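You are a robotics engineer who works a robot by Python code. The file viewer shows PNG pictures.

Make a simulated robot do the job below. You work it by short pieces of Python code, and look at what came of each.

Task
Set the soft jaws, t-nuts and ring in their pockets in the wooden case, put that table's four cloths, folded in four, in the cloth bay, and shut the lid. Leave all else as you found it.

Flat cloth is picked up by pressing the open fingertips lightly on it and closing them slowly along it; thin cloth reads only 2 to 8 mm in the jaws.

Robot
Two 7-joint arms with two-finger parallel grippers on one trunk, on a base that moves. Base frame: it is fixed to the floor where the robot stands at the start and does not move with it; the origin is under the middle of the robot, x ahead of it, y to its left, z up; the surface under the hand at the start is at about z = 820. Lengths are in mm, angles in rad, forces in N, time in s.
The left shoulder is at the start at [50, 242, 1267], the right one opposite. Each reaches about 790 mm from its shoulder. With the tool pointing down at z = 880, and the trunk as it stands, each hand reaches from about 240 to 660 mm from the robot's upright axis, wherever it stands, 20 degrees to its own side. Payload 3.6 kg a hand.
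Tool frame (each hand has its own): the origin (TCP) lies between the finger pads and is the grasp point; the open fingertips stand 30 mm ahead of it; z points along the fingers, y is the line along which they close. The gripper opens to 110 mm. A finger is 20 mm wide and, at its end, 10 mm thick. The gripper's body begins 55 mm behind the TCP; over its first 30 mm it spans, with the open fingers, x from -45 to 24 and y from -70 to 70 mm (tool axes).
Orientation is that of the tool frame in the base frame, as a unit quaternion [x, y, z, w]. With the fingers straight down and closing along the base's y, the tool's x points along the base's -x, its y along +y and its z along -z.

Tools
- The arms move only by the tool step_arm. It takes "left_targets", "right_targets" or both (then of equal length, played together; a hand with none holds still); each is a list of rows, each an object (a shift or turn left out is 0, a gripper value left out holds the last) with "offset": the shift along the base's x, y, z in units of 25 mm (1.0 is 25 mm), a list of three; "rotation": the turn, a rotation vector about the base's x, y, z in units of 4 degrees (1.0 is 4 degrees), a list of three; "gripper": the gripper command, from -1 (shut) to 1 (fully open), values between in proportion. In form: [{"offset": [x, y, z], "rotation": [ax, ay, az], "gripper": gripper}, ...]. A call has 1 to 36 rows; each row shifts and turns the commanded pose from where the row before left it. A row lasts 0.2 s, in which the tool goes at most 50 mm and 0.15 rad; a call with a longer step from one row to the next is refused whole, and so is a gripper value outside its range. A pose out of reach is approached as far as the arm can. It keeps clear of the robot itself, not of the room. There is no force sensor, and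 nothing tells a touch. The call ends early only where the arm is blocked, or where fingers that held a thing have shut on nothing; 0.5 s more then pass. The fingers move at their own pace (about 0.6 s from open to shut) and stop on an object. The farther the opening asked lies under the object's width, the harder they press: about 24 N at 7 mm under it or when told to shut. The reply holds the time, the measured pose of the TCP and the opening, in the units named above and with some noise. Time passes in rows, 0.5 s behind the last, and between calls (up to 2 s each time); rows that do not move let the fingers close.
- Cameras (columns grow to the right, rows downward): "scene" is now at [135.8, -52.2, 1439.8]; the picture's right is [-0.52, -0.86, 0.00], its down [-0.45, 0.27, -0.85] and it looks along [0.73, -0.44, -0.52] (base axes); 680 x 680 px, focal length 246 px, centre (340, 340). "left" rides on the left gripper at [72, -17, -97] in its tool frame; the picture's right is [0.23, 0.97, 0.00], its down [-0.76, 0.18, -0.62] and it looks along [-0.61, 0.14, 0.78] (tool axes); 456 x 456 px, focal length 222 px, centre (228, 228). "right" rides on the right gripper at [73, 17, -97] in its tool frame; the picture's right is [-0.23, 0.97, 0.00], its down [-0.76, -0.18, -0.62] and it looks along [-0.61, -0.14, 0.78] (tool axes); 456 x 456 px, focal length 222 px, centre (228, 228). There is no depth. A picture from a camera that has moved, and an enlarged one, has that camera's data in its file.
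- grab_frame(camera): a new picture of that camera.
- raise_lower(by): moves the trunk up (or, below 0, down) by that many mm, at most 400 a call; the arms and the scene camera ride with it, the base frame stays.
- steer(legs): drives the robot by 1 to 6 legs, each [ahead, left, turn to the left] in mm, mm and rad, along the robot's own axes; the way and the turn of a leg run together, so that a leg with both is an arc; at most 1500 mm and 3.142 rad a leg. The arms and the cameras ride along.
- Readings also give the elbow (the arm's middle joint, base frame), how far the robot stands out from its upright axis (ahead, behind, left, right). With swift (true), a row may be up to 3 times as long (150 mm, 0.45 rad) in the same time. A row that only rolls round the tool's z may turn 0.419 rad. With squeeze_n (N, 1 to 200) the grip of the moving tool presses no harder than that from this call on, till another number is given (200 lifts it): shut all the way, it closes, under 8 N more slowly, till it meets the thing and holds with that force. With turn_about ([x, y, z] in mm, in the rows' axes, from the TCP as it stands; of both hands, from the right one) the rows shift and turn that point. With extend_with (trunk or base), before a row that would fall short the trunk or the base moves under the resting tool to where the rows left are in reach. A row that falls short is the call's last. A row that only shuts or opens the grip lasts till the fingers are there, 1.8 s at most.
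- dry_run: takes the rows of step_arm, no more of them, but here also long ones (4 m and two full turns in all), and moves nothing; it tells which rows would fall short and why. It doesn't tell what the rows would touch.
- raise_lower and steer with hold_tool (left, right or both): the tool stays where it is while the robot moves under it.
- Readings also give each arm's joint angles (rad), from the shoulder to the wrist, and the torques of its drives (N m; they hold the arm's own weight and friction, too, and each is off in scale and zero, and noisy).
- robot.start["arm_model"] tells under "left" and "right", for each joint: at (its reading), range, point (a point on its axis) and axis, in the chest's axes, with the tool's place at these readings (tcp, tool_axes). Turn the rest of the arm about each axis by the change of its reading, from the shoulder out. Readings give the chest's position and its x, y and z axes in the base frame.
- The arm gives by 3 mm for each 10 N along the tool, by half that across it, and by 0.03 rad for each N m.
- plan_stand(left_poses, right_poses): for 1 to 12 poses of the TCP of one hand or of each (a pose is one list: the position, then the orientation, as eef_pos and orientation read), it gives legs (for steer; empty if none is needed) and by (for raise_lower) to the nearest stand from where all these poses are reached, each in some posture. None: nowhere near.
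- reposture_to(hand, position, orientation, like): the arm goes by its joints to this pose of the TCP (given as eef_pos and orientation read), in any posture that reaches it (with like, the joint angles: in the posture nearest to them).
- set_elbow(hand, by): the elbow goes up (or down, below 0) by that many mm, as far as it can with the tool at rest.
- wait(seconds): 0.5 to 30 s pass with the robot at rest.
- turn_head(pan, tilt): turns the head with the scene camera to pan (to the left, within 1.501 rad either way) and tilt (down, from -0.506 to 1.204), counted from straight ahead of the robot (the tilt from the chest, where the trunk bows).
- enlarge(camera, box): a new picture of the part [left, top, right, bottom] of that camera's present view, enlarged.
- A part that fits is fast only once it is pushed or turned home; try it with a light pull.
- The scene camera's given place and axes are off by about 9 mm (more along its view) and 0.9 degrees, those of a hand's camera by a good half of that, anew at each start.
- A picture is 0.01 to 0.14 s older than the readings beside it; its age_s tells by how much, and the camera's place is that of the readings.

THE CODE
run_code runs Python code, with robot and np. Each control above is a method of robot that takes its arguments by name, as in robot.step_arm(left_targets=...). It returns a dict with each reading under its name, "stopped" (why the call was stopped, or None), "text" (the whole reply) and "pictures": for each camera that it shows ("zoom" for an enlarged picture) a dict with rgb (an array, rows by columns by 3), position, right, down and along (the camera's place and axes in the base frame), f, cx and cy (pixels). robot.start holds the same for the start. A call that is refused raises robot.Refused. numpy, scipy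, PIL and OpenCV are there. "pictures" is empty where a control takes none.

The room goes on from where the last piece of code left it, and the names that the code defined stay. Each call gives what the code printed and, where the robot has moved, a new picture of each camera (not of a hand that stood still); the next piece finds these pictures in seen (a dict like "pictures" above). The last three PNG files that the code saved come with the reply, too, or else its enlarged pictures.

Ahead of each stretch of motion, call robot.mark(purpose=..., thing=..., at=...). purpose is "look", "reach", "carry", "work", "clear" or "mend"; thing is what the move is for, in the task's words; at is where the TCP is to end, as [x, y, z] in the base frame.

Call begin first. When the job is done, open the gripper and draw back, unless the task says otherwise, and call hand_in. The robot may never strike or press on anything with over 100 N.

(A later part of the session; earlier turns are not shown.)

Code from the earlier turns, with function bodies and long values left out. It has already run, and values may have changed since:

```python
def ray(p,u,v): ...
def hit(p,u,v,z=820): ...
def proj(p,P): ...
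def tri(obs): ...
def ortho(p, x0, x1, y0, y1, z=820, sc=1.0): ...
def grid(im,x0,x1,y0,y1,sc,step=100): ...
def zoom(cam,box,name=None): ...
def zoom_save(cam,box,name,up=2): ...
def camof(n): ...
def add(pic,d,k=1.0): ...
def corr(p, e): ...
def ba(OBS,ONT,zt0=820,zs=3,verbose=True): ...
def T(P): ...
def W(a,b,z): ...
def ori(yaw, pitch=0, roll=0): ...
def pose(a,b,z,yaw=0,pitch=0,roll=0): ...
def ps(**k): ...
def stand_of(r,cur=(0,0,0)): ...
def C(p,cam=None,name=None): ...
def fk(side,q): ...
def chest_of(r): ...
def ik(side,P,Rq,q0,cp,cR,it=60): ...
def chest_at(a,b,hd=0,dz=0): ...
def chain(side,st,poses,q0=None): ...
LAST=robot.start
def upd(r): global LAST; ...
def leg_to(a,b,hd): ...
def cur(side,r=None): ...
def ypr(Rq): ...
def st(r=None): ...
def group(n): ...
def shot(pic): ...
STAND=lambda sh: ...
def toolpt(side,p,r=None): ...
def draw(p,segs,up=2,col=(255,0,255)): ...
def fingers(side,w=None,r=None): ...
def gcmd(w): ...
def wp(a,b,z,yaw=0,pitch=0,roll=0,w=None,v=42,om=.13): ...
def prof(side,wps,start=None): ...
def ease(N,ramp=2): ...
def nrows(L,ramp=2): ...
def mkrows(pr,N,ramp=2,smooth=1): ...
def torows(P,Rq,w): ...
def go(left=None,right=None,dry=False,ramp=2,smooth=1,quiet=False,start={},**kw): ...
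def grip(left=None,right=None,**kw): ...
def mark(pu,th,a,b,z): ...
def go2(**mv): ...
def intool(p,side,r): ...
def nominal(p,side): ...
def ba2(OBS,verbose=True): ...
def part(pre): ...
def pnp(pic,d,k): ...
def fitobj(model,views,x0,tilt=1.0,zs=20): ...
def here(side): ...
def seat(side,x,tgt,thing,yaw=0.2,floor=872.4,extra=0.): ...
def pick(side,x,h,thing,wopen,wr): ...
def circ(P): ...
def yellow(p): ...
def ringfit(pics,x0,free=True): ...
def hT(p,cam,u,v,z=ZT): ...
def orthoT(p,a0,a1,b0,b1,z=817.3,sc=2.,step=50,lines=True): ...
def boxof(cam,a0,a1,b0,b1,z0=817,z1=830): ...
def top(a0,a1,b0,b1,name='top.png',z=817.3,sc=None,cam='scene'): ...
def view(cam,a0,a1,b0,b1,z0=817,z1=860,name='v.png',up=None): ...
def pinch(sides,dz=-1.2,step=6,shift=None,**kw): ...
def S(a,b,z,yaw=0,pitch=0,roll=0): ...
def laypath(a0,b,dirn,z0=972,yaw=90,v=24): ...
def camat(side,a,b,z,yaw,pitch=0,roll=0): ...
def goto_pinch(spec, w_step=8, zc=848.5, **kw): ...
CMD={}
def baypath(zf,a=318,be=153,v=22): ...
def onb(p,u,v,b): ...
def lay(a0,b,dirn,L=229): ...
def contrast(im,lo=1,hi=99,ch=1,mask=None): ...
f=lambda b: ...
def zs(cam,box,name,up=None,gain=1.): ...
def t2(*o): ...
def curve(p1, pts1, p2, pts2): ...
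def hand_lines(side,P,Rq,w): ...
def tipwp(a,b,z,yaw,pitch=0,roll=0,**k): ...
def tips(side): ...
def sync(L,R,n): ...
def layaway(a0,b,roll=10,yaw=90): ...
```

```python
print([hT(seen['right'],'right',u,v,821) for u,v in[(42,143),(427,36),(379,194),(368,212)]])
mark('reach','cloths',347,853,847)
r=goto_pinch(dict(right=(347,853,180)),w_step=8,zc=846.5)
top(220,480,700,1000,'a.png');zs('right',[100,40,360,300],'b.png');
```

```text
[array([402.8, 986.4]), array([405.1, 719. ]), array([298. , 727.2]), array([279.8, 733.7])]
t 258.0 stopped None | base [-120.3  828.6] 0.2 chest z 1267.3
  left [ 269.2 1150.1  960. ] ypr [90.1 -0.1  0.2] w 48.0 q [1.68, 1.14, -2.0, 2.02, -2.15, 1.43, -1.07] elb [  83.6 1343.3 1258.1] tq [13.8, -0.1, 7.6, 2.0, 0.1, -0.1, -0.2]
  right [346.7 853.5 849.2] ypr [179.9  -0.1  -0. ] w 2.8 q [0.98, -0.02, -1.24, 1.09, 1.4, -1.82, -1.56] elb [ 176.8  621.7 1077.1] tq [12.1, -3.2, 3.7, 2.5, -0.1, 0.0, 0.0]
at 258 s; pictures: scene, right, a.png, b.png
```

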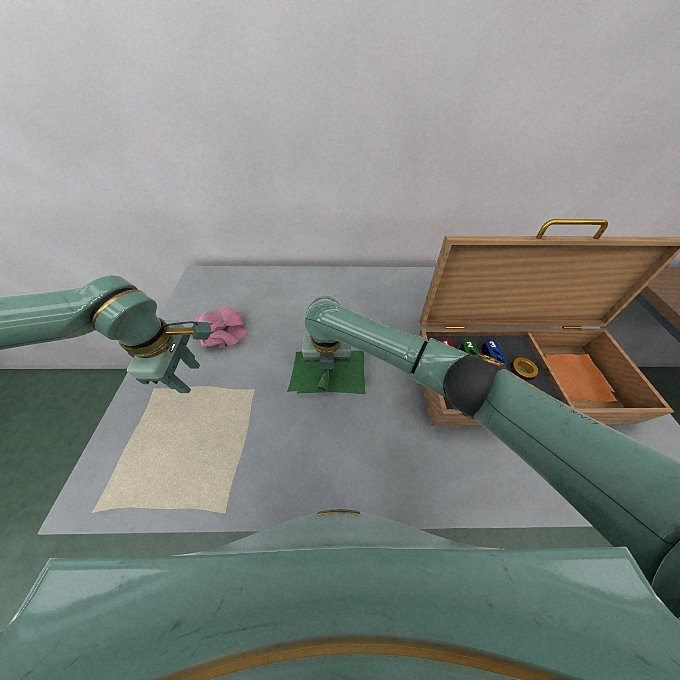

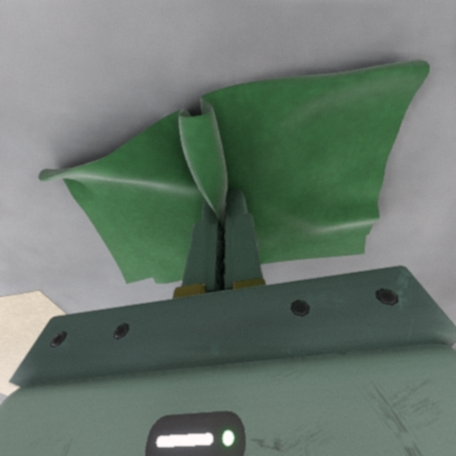

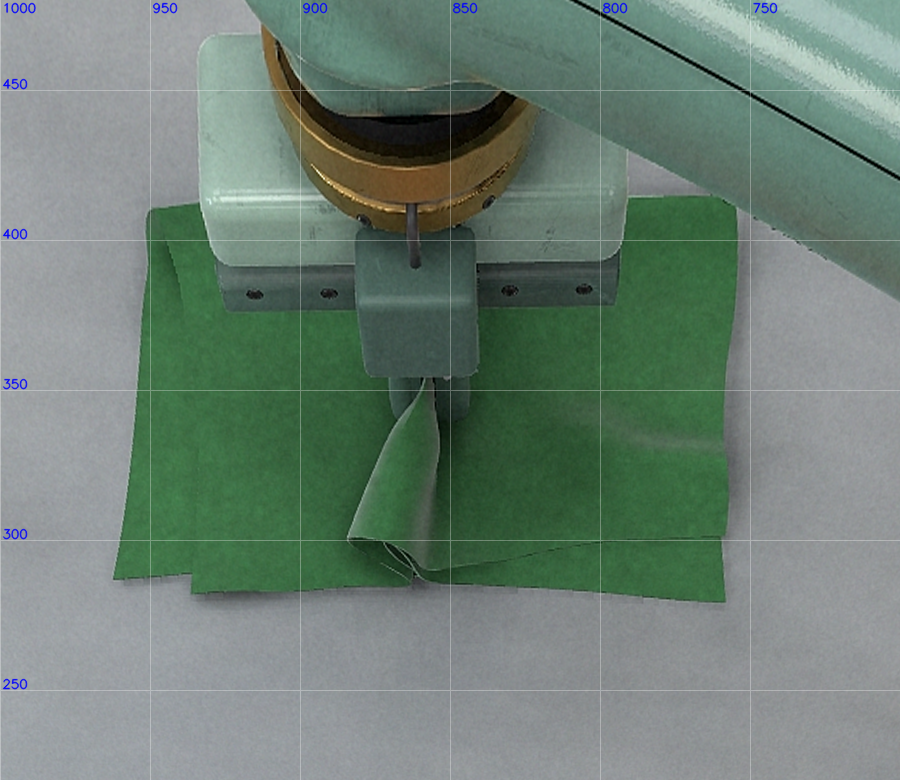

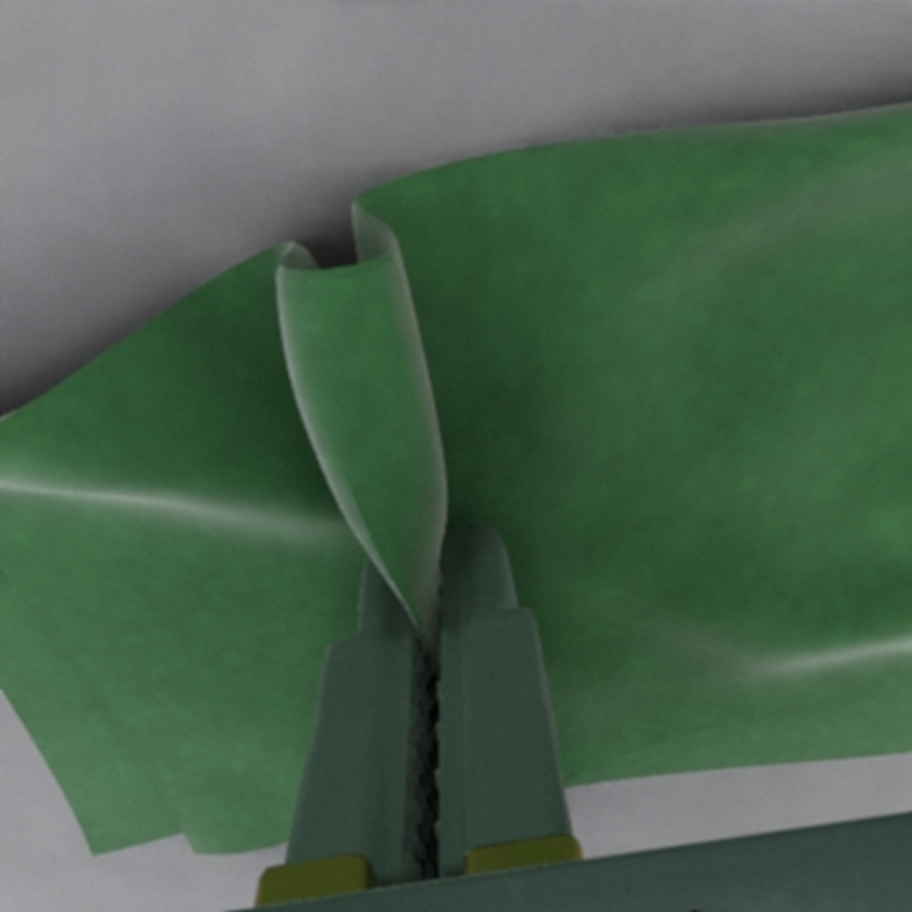

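```python
mark('carry','cloths',325,815,1035)
r=go2(right=[wp(345,853,960,180,v=26),wp(325,815,1035,150,v=26)],start=dict(right=CMD['right']))
zs('right',[130,80,330,280],'b.png',gain=1.2)
psn=view('scene',230,420,720,910,880,1030,'a.png');
```

```text
10 rows
t 260.4 stopped None | base [-120.4  828.7] 0.2 chest z 1267.7
  left [ 269.5 1150.   959.8] ypr [90.1 -0.1  0.3] w 48.0 q [1.68, 1.14, -2.0, 2.02, -2.15, 1.43, -1.07] elb [  83.6 1343.3 1258.1] tq [14.1, -0.1, 7.4, 2.2, 0.0, -0.1, -0.2]
  right [ 325.2  813.9 1035.6] ypr [149.9   0.3  -0. ] w 2.8 q [1.33, 0.22, -1.28, 1.61, 2.05, -2.23, -0.51] elb [ 224.9  546.5 1173.9] tq [15.1, -2.0, 7.1, 1.6, 0.0, -0.1, -0.0]
at 261 s; pictures: scene, right, b.png, a.png
```

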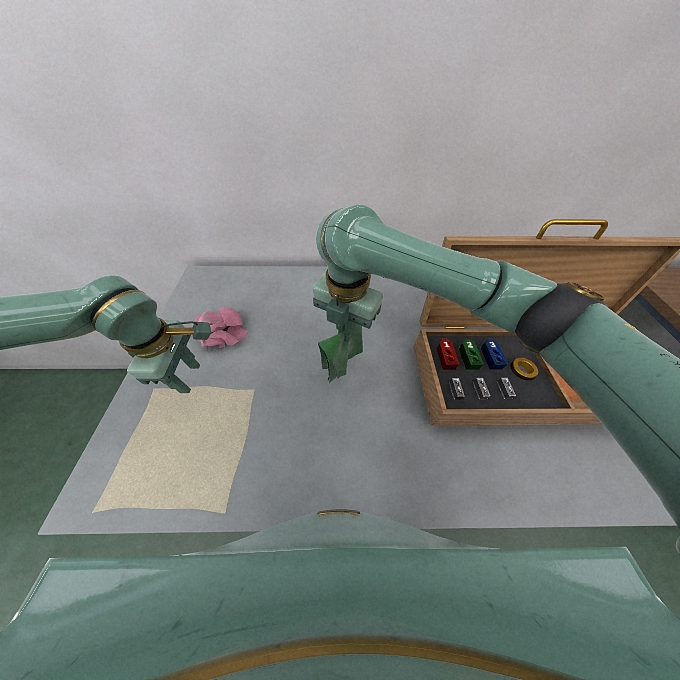

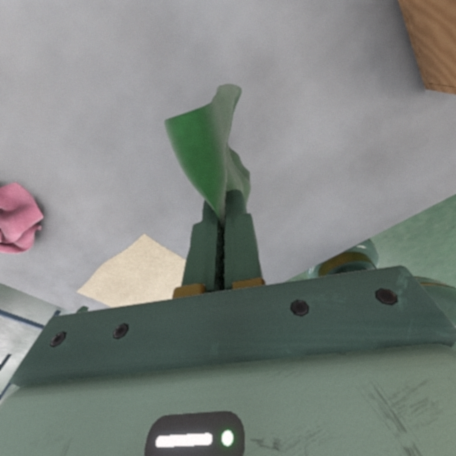

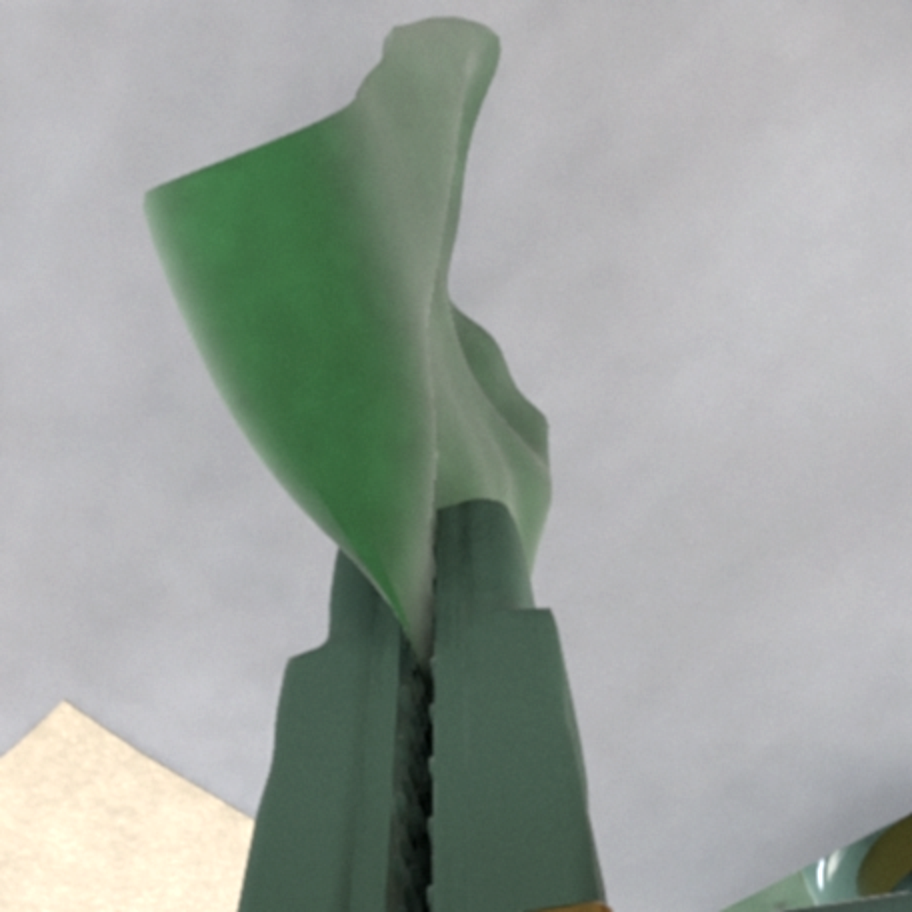

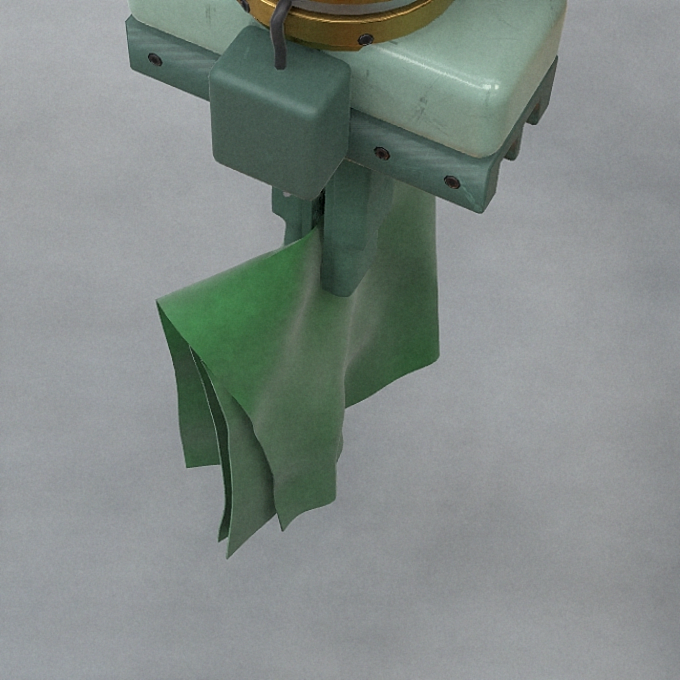

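```python
st()
print(CMD)
```

```text
t 260.4 stopped None | base [-120.4  828.7] 0.2 chest z 1267.7
  left [ 269.5 1150.   959.8] ypr [90.1 -0.1  0.3] w 48.0 q [1.68, 1.14, -2.0, 2.02, -2.15, 1.43, -1.07] elb [  83.6 1343.3 1258.1] tq [14.1, -0.1, 7.4, 2.2, 0.0, -0.1, -0.2]
  right [ 325.2  813.9 1035.6] ypr [149.9   0.3  -0. ] w 2.8 q [1.33, 0.22, -1.28, 1.61, 2.05, -2.23, -0.51] elb [ 224.9  546.5 1173.9] tq [15.1, -2.0, 7.1, 1.6, 0.0, -0.1, -0.0]
{'right': (array([860.8, 106. , 846.5]), Rotation.from_matrix(array([[ 0.9, -0.4,  0. ],
                            [-0.4, -0.9,  0. ],
                            [-0. ,  0. , -1. ]]))), 'left': (array([804.1, 242.8, 846.5]), Rotation.from_matrix(array([[-0.4, -0.9,  0. ],
                            [-0.9,  0.4,  0. ],
                            [-0. ,  0. , -1. ]])))}
at 261 s; pictures: none, as the robot has not moved
```

```python
q0=LAST['right_joint angles']
path=[(320,730,1078,105),(312,600,1082,45),(309,480,1078,0),(309,400,1050,0),(309,312,992,0),(309,250,955,0),(309,205,925,0),(309,172,897,0),(309,158,884,0)]
for stn in [(-120.4,828.7,0.2,0),(-120.4,770,0.2,0),(-120.4,720,0.2,0)]:
    print(stn); chain('right',stn,path,q0)
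robot.grab_frame(camera='scene')
top(150,450,80,400,'a.png')
```

```text
(-120.4, 828.7, 0.2, 0)
right (320, 730, 1078, 105) [1.51, 0.5, -1.38, 1.82, 2.2, -2.12, 0.2] 0.1 0.0 elbow [ 215.7  462.5 1230.1]
right (312, 600, 1082, 45) [1.61, 0.9, -1.5, 1.97, 2.21, -1.97, 0.93] 0.2 0.0 elbow [ 147.9  361.6 1259.7]
right (309, 480, 1078, 0) [1.65, 1.19, -1.56, 1.92, 2.19, -1.92, 1.35] 0.2 0.0 elbow [  75.   309.1 1266.7]
right (309, 400, 1050, 0) [1.56, 1.31, -1.54, 1.78, 2.11, -1.83, 1.05] 0.1 0.0 elbow [  40.1  293.7 1257.8]
right (309, 312, 992, 0) [1.42, 1.35, -1.56, 1.52, 2.01, -1.62, 0.66] 0.2 0.001 elbow [  27.1  289.9 1245.1]
right (309, 250, 955, 0) [1.34, 1.3, -1.56, 1.25, 2.02, -1.5, 0.38] 0.1 0.0 elbow [  36.6  294.3 1232.9]
right (309, 205, 925, 0) [1.26, 1.22, -1.56, 0.96, 2.07, -1.42, 0.14] 0.1 0.0 elbow [  56.5  304.9 1215.9]
right (309, 172, 897, 0) [1.19, 1.08, -1.52, 0.61, 2.15, -1.4, -0.1] 0.3 0.0 elbow [  86.9  326.7 1190.7]
right (309, 158, 884, 0) [1.17, 0.89, -1.47, 0.19, 2.21, -1.44, -0.33] 0.8 0.002 elbow [ 126.9  364.5 1167. ]
(-120.4, 770, 0.2, 0)
right (320, 730, 1078, 105) [1.53, 0.33, -1.41, 1.71, 2.19, -2.11, 0.25] 0.0 0.0 elbow [ 233.5  455.9 1233. ]
right (312, 600, 1082, 45) [1.65, 0.74, -1.55, 1.94, 2.2, -1.94, 1.05] 0.2 0.0 elbow [ 181.9  341.3 1266.6]
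right (309, 480, 1078, 0) [1.71, 1.06, -1.63, 1.97, 2.19, -1.88, 1.51] 0.2 0.0 elbow [ 108.7  270.8 1274.7]
right (309, 400, 1050, 0) [1.62, 1.22, -1.61, 1.88, 2.1, -1.81, 1.23] 0.1 0.0 elbow [  65.   245.5 1261.1]
right (309, 312, 992, 0) [1.47, 1.31, -1.62, 1.68, 1.98, -1.62, 0.86] 0.2 0.001 elbow [  37.3  234.6 1246.3]
right (309, 250, 955, 0) [1.38, 1.31, -1.62, 1.46, 1.96, -1.48, 0.59] 0.1 0.0 elbow [  34.8  234.5 1237. ]
right (309, 205, 925, 0) [1.31, 1.27, -1.63, 1.25, 1.99, -1.39, 0.38] 0.1 0.0 elbow [  43.5  239.2 1225.6]
right (309, 172, 897, 0) [1.24, 1.2, -1.62, 1.04, 2.04, -1.32, 0.19] 0.1 0.0 elbow [  58.1  248.  1210. ]
right (309, 158, 884, 0) [1.2, 1.16, -1.61, 0.92, 2.08, -1.3, 0.09] 0.0 0.0 elbow [  67.   254.4 1200.4]
(-120.4, 720, 0.2, 0)
right (320, 730, 1078, 105) [1.54, 0.18, -1.42, 1.58, 2.17, -2.1, 0.28] 0.1 0.0 elbow [ 241.2  453.3 1234.9]
right (312, 600, 1082, 45) [1.67, 0.59, -1.58, 1.89, 2.2, -1.91, 1.13] 0.0 0.0 elbow [ 206.7  330.3 1271.9]
right (309, 480, 1078, 0) [1.75, 0.93, -1.68, 1.98, 2.18, -1.83, 1.62] 0.2 0.0 elbow [ 139.6  245.5 1283. ]
right (309, 400, 1050, 0) [1.66, 1.13, -1.66, 1.94, 2.1, -1.79, 1.38] 0.1 0.0 elbow [  92.   209.9 1265.2]
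right (309, 312, 992, 0) [1.51, 1.26, -1.66, 1.79, 1.96, -1.62, 1.03] 0.2 0.001 elbow [  53.7  191.1 1246.4]
right (309, 250, 955, 0) [1.42, 1.29, -1.66, 1.61, 1.92, -1.49, 0.77] 0.1 0.0 elbow [  41.9  187.1 1237.7]
right (309, 205, 925, 0) [1.35, 1.28, -1.67, 1.43, 1.93, -1.38, 0.56] 0.1 0.0 elbow [  43.2  188.6 1228.7]
right (309, 172, 897, 0) [1.28, 1.24, -1.67, 1.26, 1.95, -1.3, 0.39] 0.0 0.0 elbow [  51.1  193.7 1217. ]
right (309, 158, 884, 0) [1.24, 1.21, -1.67, 1.17, 1.98, -1.26, 0.31] 0.0 0.0 elbow [  56.5  197.3 1210.1]
at 261 s; pictures: a.png
```

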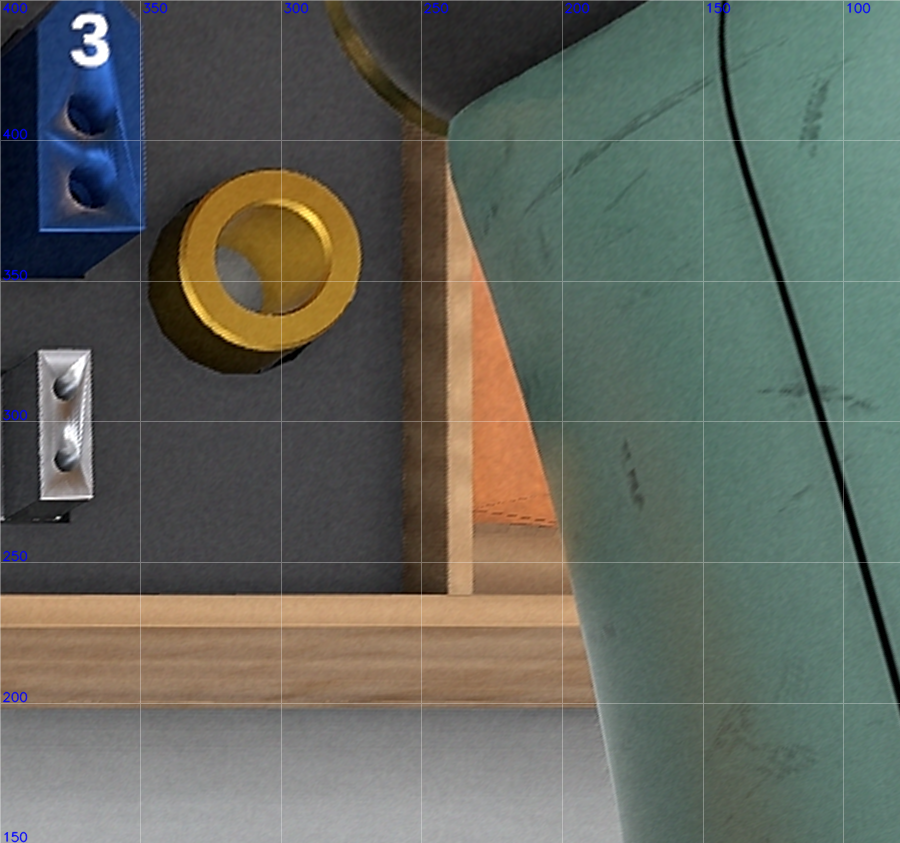

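```python
def baypath2(zf,a=318,db=0,v=22):
    return [wp(a,480,1078,0),wp(a,400+db*.5,1050,0,v=34),wp(a,312+db,988+zf*.3,0,v=28),wp(a,250+db,946+zf*.6,0,v=v),wp(a,205+db,910+zf,0,v=v),wp(a,172+db,882+zf,0,v=v),wp(a,153+db,869+zf,0,v=v*.7)]
mark('carry','green cloth',309,168,884)
r=go2(right=[wp(320,730,1078,105,v=36),wp(312,600,1082,45,v=36)]+baypath2(15,a=309,db=15))
if r is not None:
    p=robot.grab_frame(camera='right')['pictures']['right']
    im=orthoT(C(p,'right'),200,420,100,330,845,4)
    print(type(im))
```

```text
37 rows
t 269.7 stopped None | base [-120.3  828.6] 0.2 chest z 1267.8
  left [ 269.8 1149.8  959.7] ypr [90.1  0.   0.3] w 48.0 q [1.68, 1.14, -2.0, 2.02, -2.15, 1.43, -1.07] elb [  83.6 1343.3 1258.1] tq [14.3, 0.0, 7.5, 1.9, 0.1, -0.1, -0.3]
  right [308.8 168.2 882.8] ypr [ 0.2 -0.6  0.2] w 2.8 q [1.15, 0.98, -1.42, 0.42, 2.13, -1.44, -0.2] elb [ 104.6  345.7 1172.9] tq [11.7, 7.0, 2.9, -0.6, -0.1, 0.1, 0.0]
<class 'numpy.ndarray'>
at 270 s; pictures: scene, right
```

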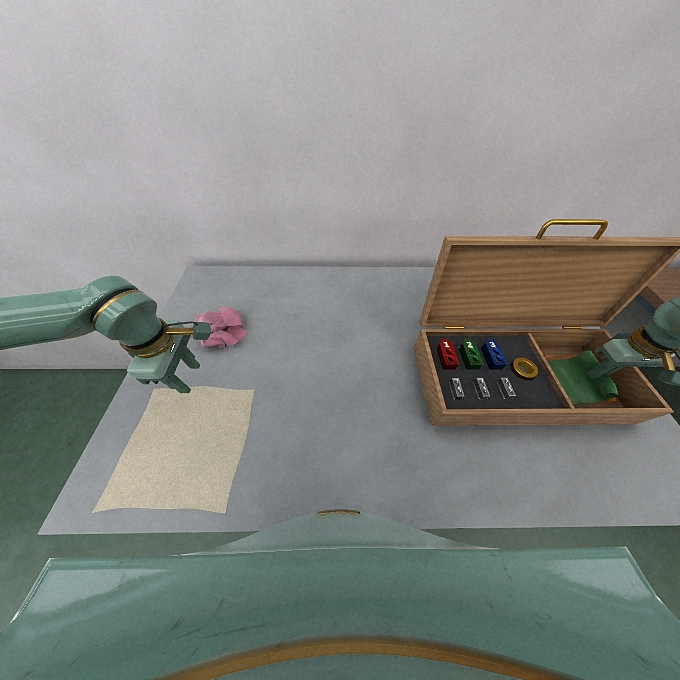

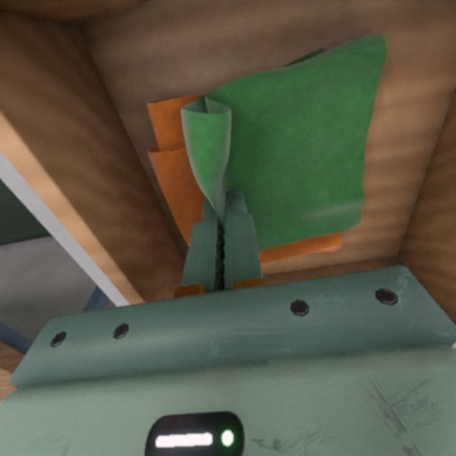

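```python
from PIL import Image
Image.fromarray(im).save('a.png')
zs('right',[130,20,400,290],'b.png')
zs('scene',[530,320,640,430],'c.png')
```

```text
at 270 s; pictures: a.png, b.png, c.png
```

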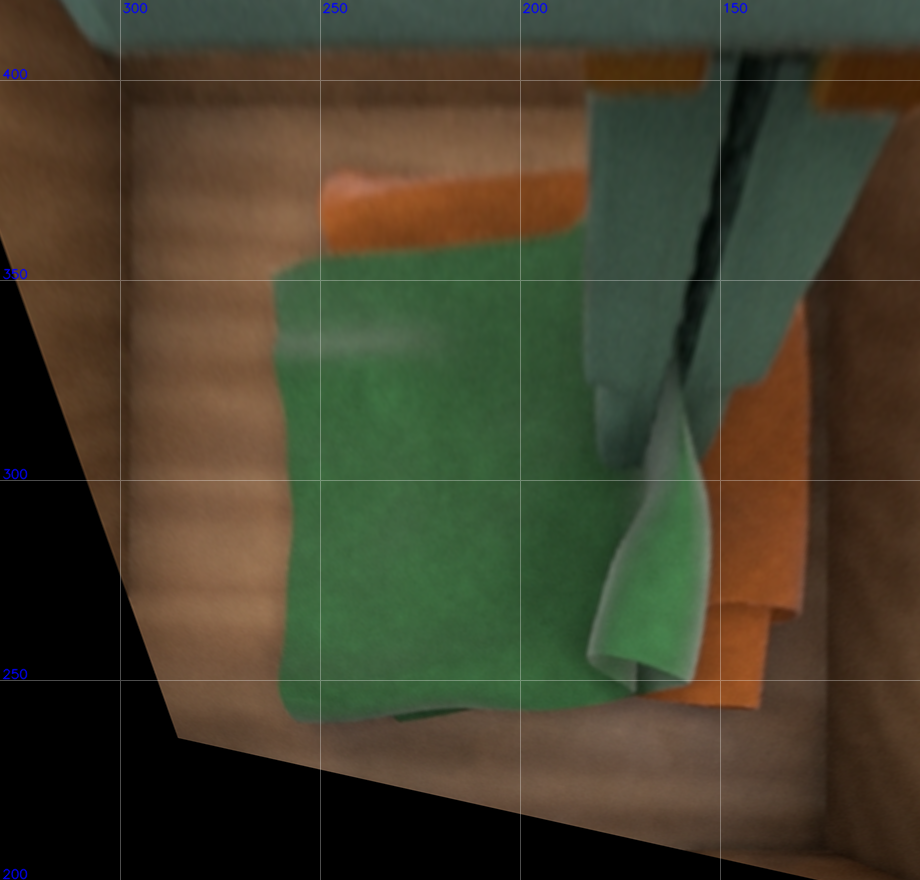

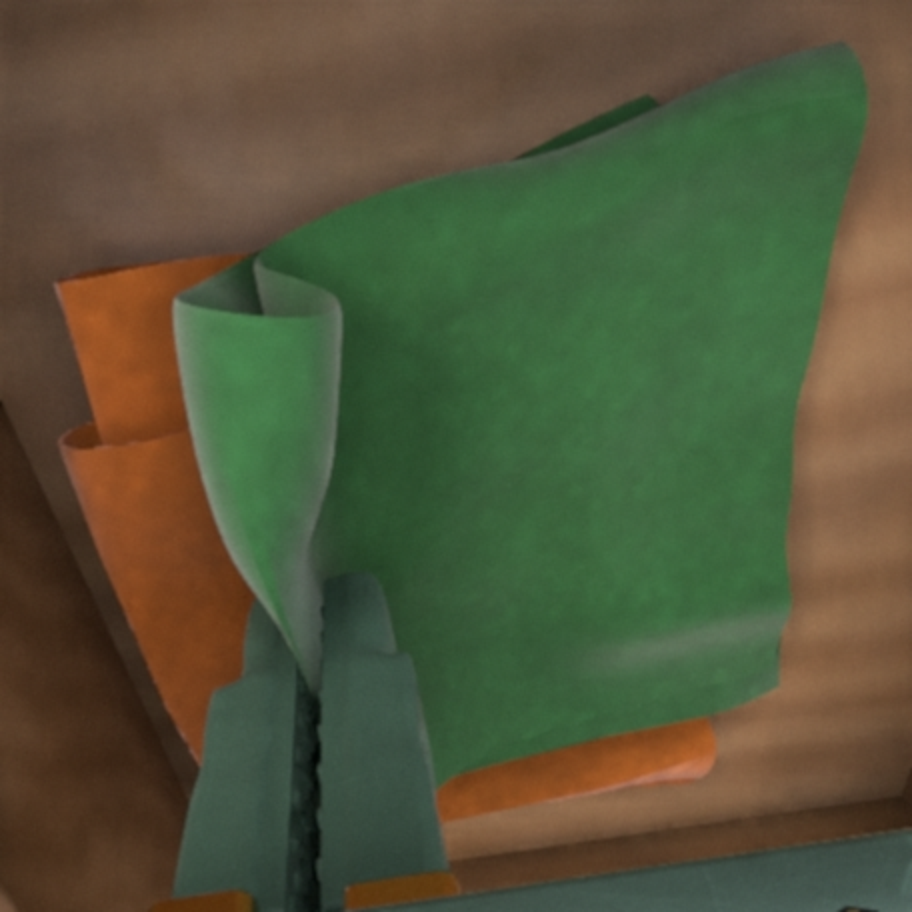

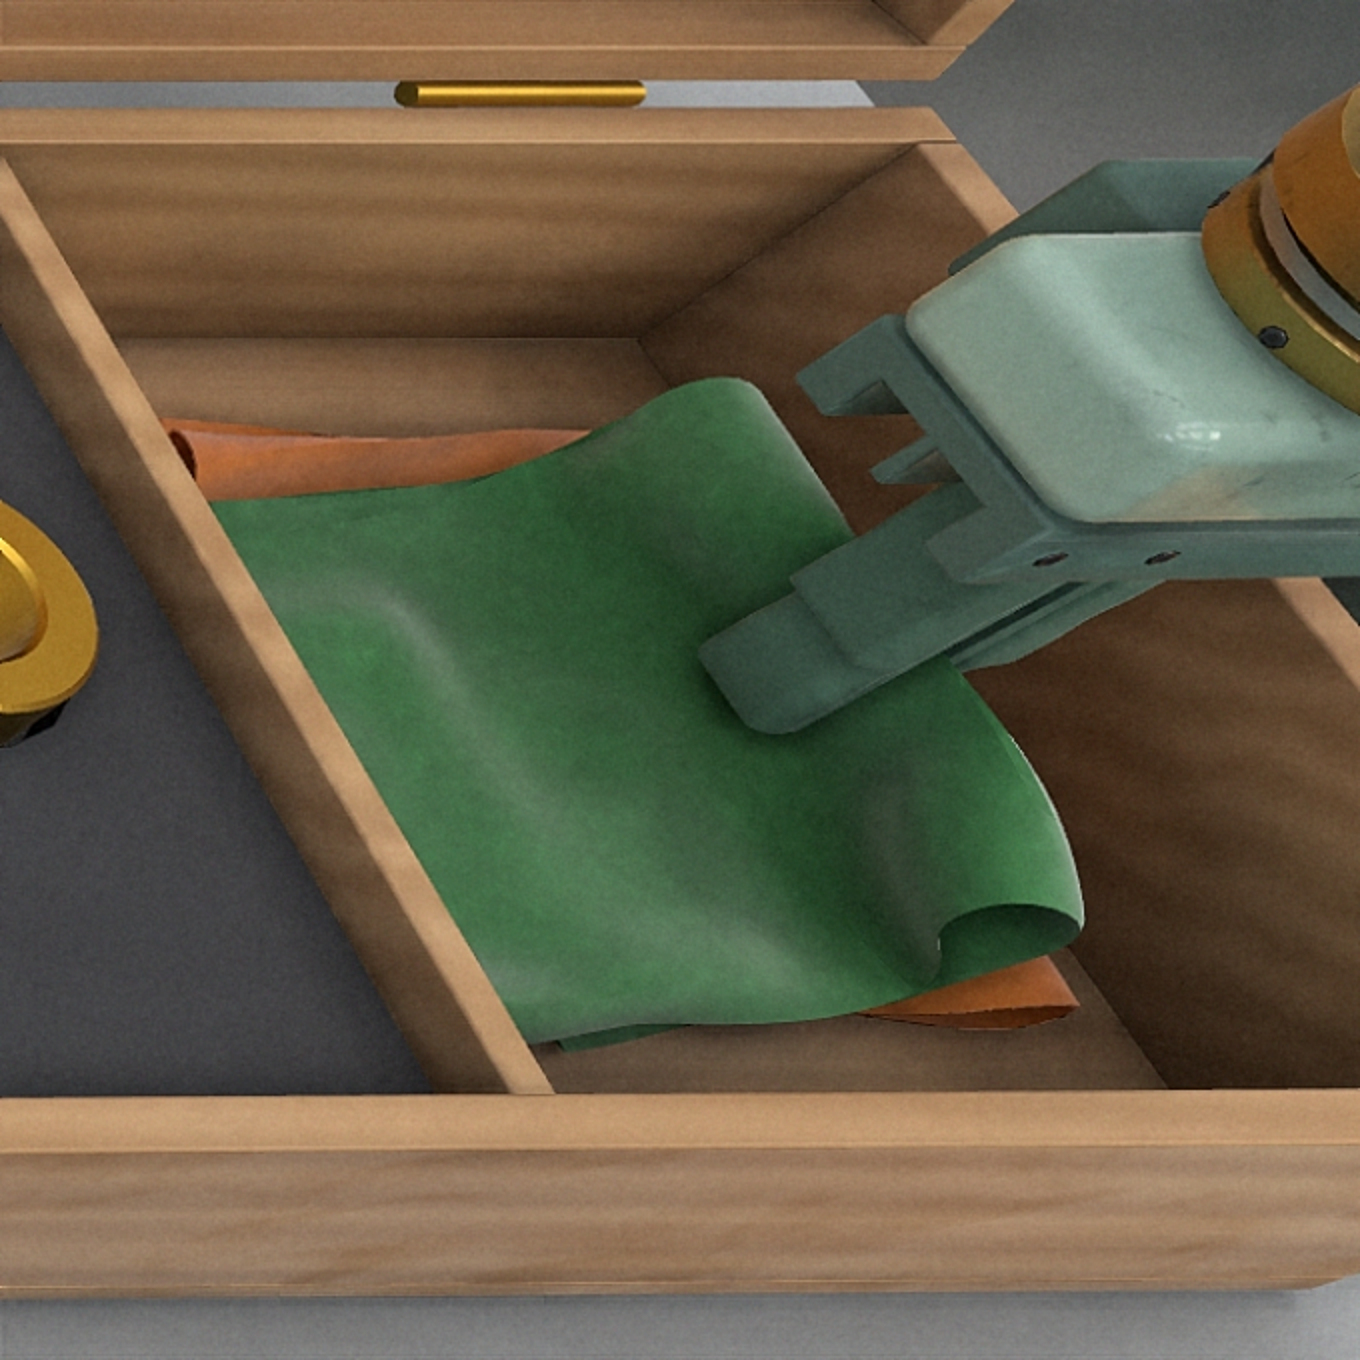

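```python
zs('right',[280,20,400,140],'a.png',gain=1.5)
zs('right',[290,140,400,250],'b.png',gain=1.5)
zs('scene',[560,385,610,415],'c.png',gain=1.5)
```

```text
at 270 s; pictures: a.png, b.png, c.png
```

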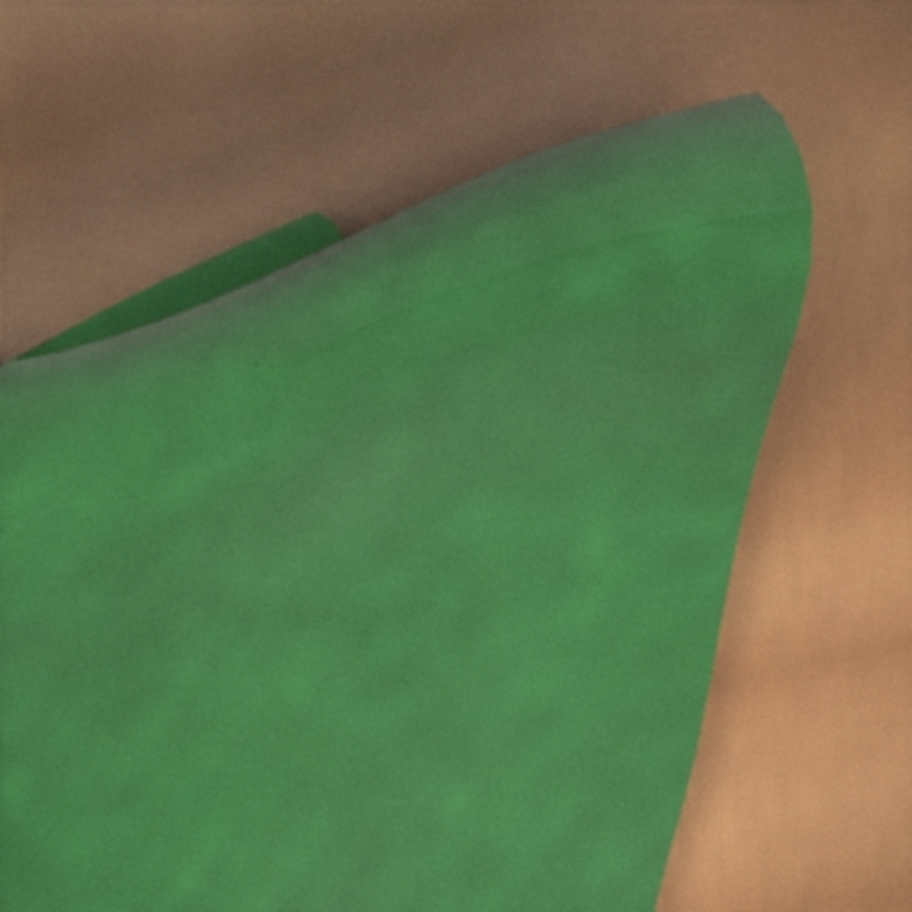

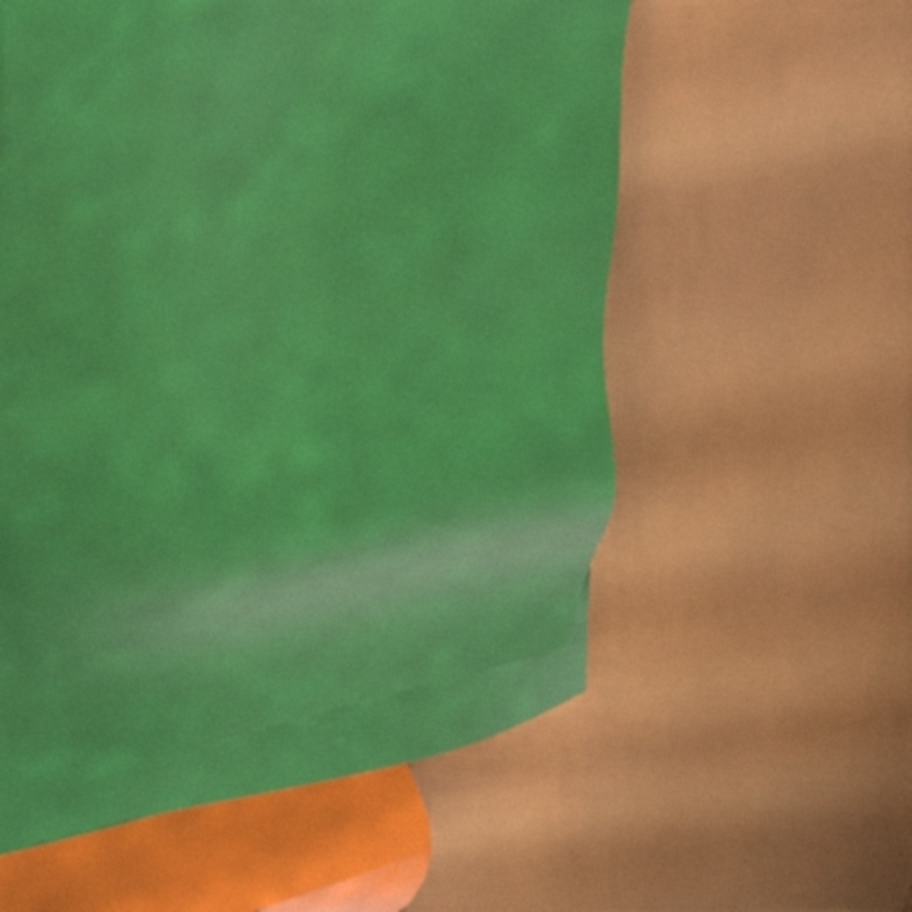

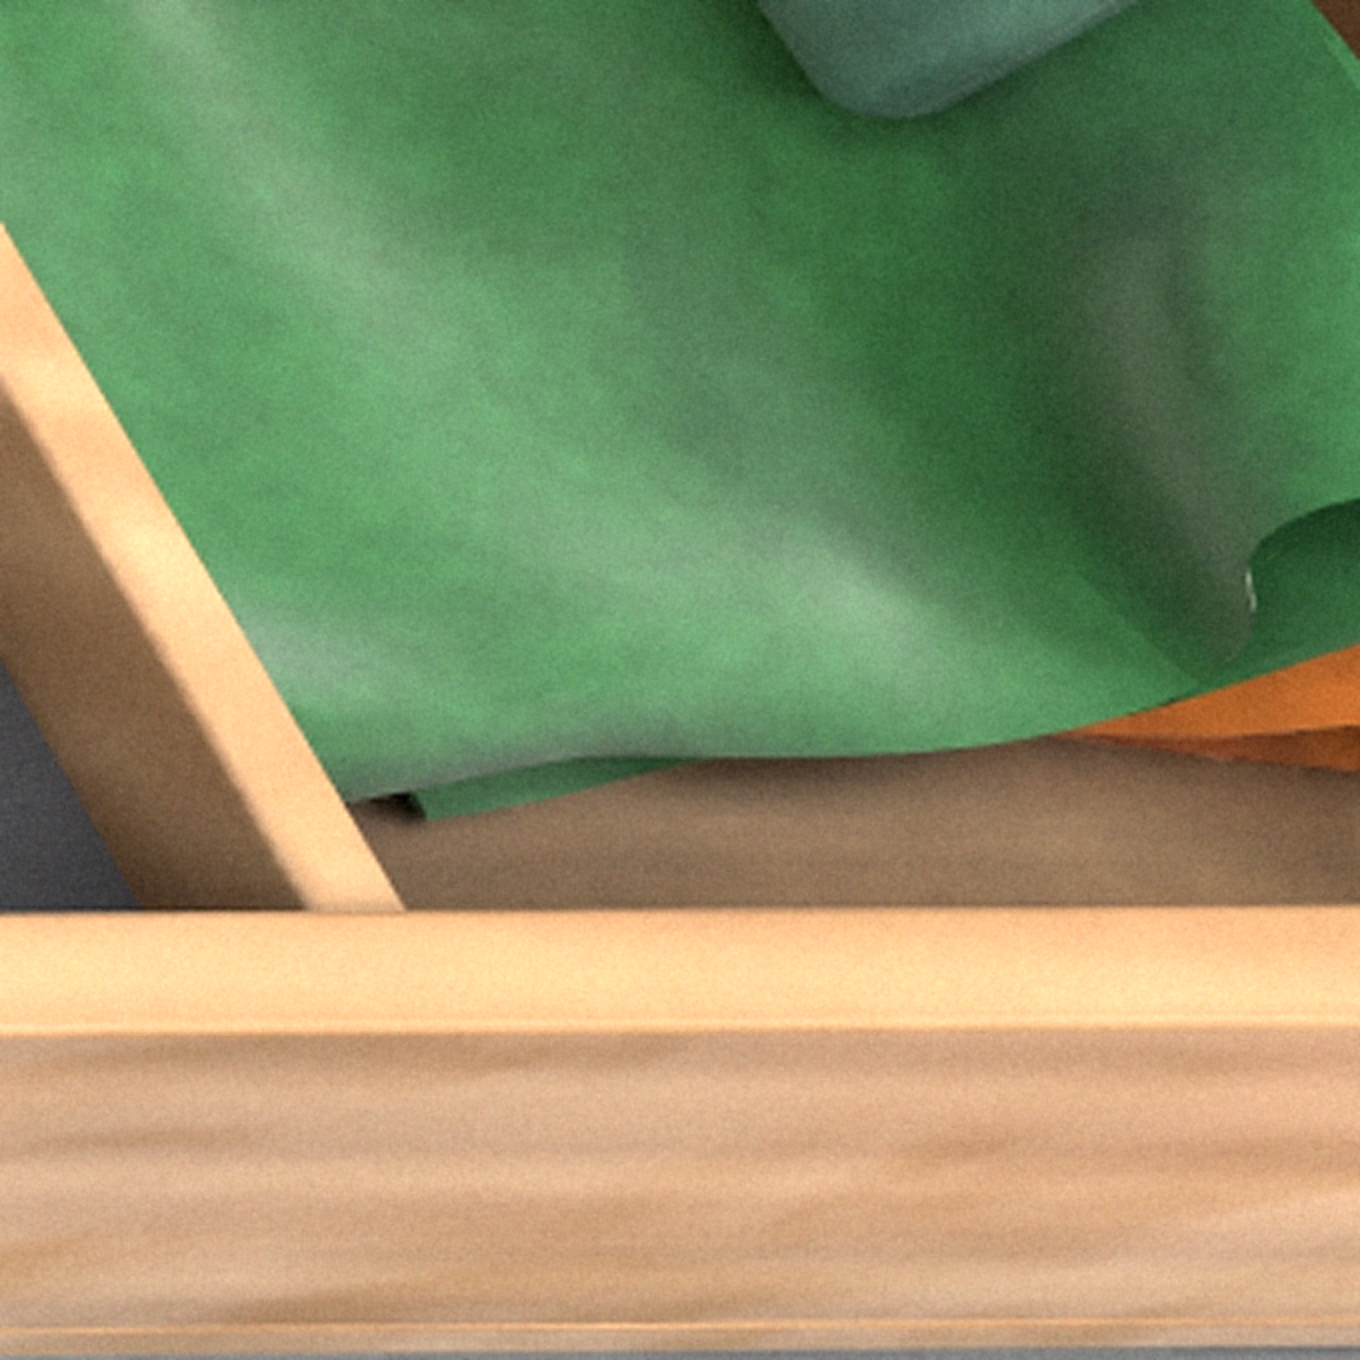

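```python
pa=zs('right',[280,20,400,140],'a.png',gain=1.5)
pc=zs('scene',[560,385,610,415],'c.png',gain=1.5)
print(t2((pa,315,212),(pc,425,818)))
import os
for n in ('a.png','c.png'): os.remove(n)
```

```text
(array([241.7, 236. , 828.3]), array([1.5, 1.5]))
at 270 s; pictures: 390_zoom.png, 391_zoom.png
```

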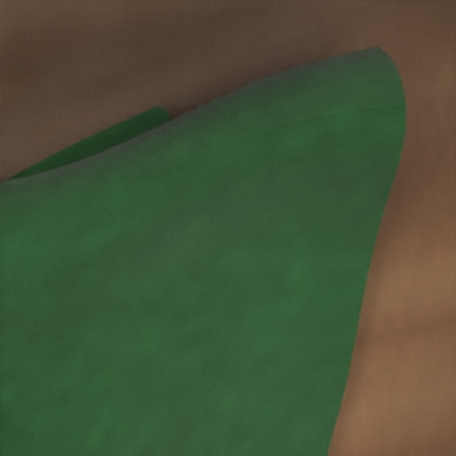

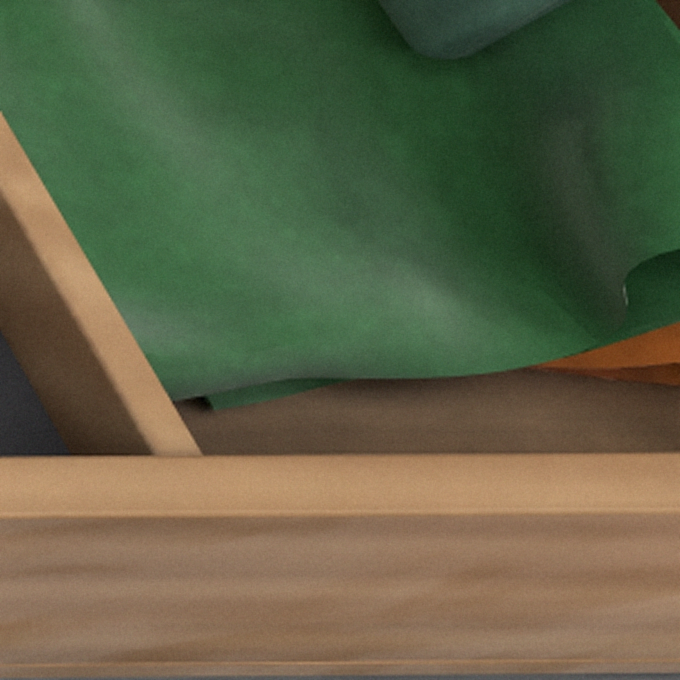

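```python
mark('clear','green cloth',309,175,960)
grip(right=30)
r=go2(right=[wp(309,168,925,0,v=18),wp(309,180,962,0,v=28)])
p=robot.grab_frame(camera='right')['pictures']['right']
Image.fromarray(orthoT(C(p,'right'),200,420,100,330,845,4)).save('a.png')
zs('scene',[530,320,640,430],'c.png');
```

```text
grip 48.0 29.8 None
6 rows
t 272.1 stopped None | base [-120.4  828.7] 0.2 chest z 1266.4
  left [ 269.4 1149.7  959.9] ypr [90.1  0.   0.3] w 48.0 q [1.69, 1.14, -2.0, 2.02, -2.15, 1.43, -1.07] elb [  83.6 1343.1 1257. ] tq [14.0, 0.2, 7.6, 2.3, 0.1, -0.1, -0.2]
  right [308.8 179.9 961.9] ypr [ 0.2  0.2 -0.2] w 29.8 q [1.34, 1.23, -1.53, 0.88, 2.11, -1.55, 0.1] elb [  57.   303.8 1224.9] tq [11.0, 3.8, 6.0, -0.9, 0.1, -0.0, -0.0]
at 272 s; pictures: scene, right, a.png, c.png
```

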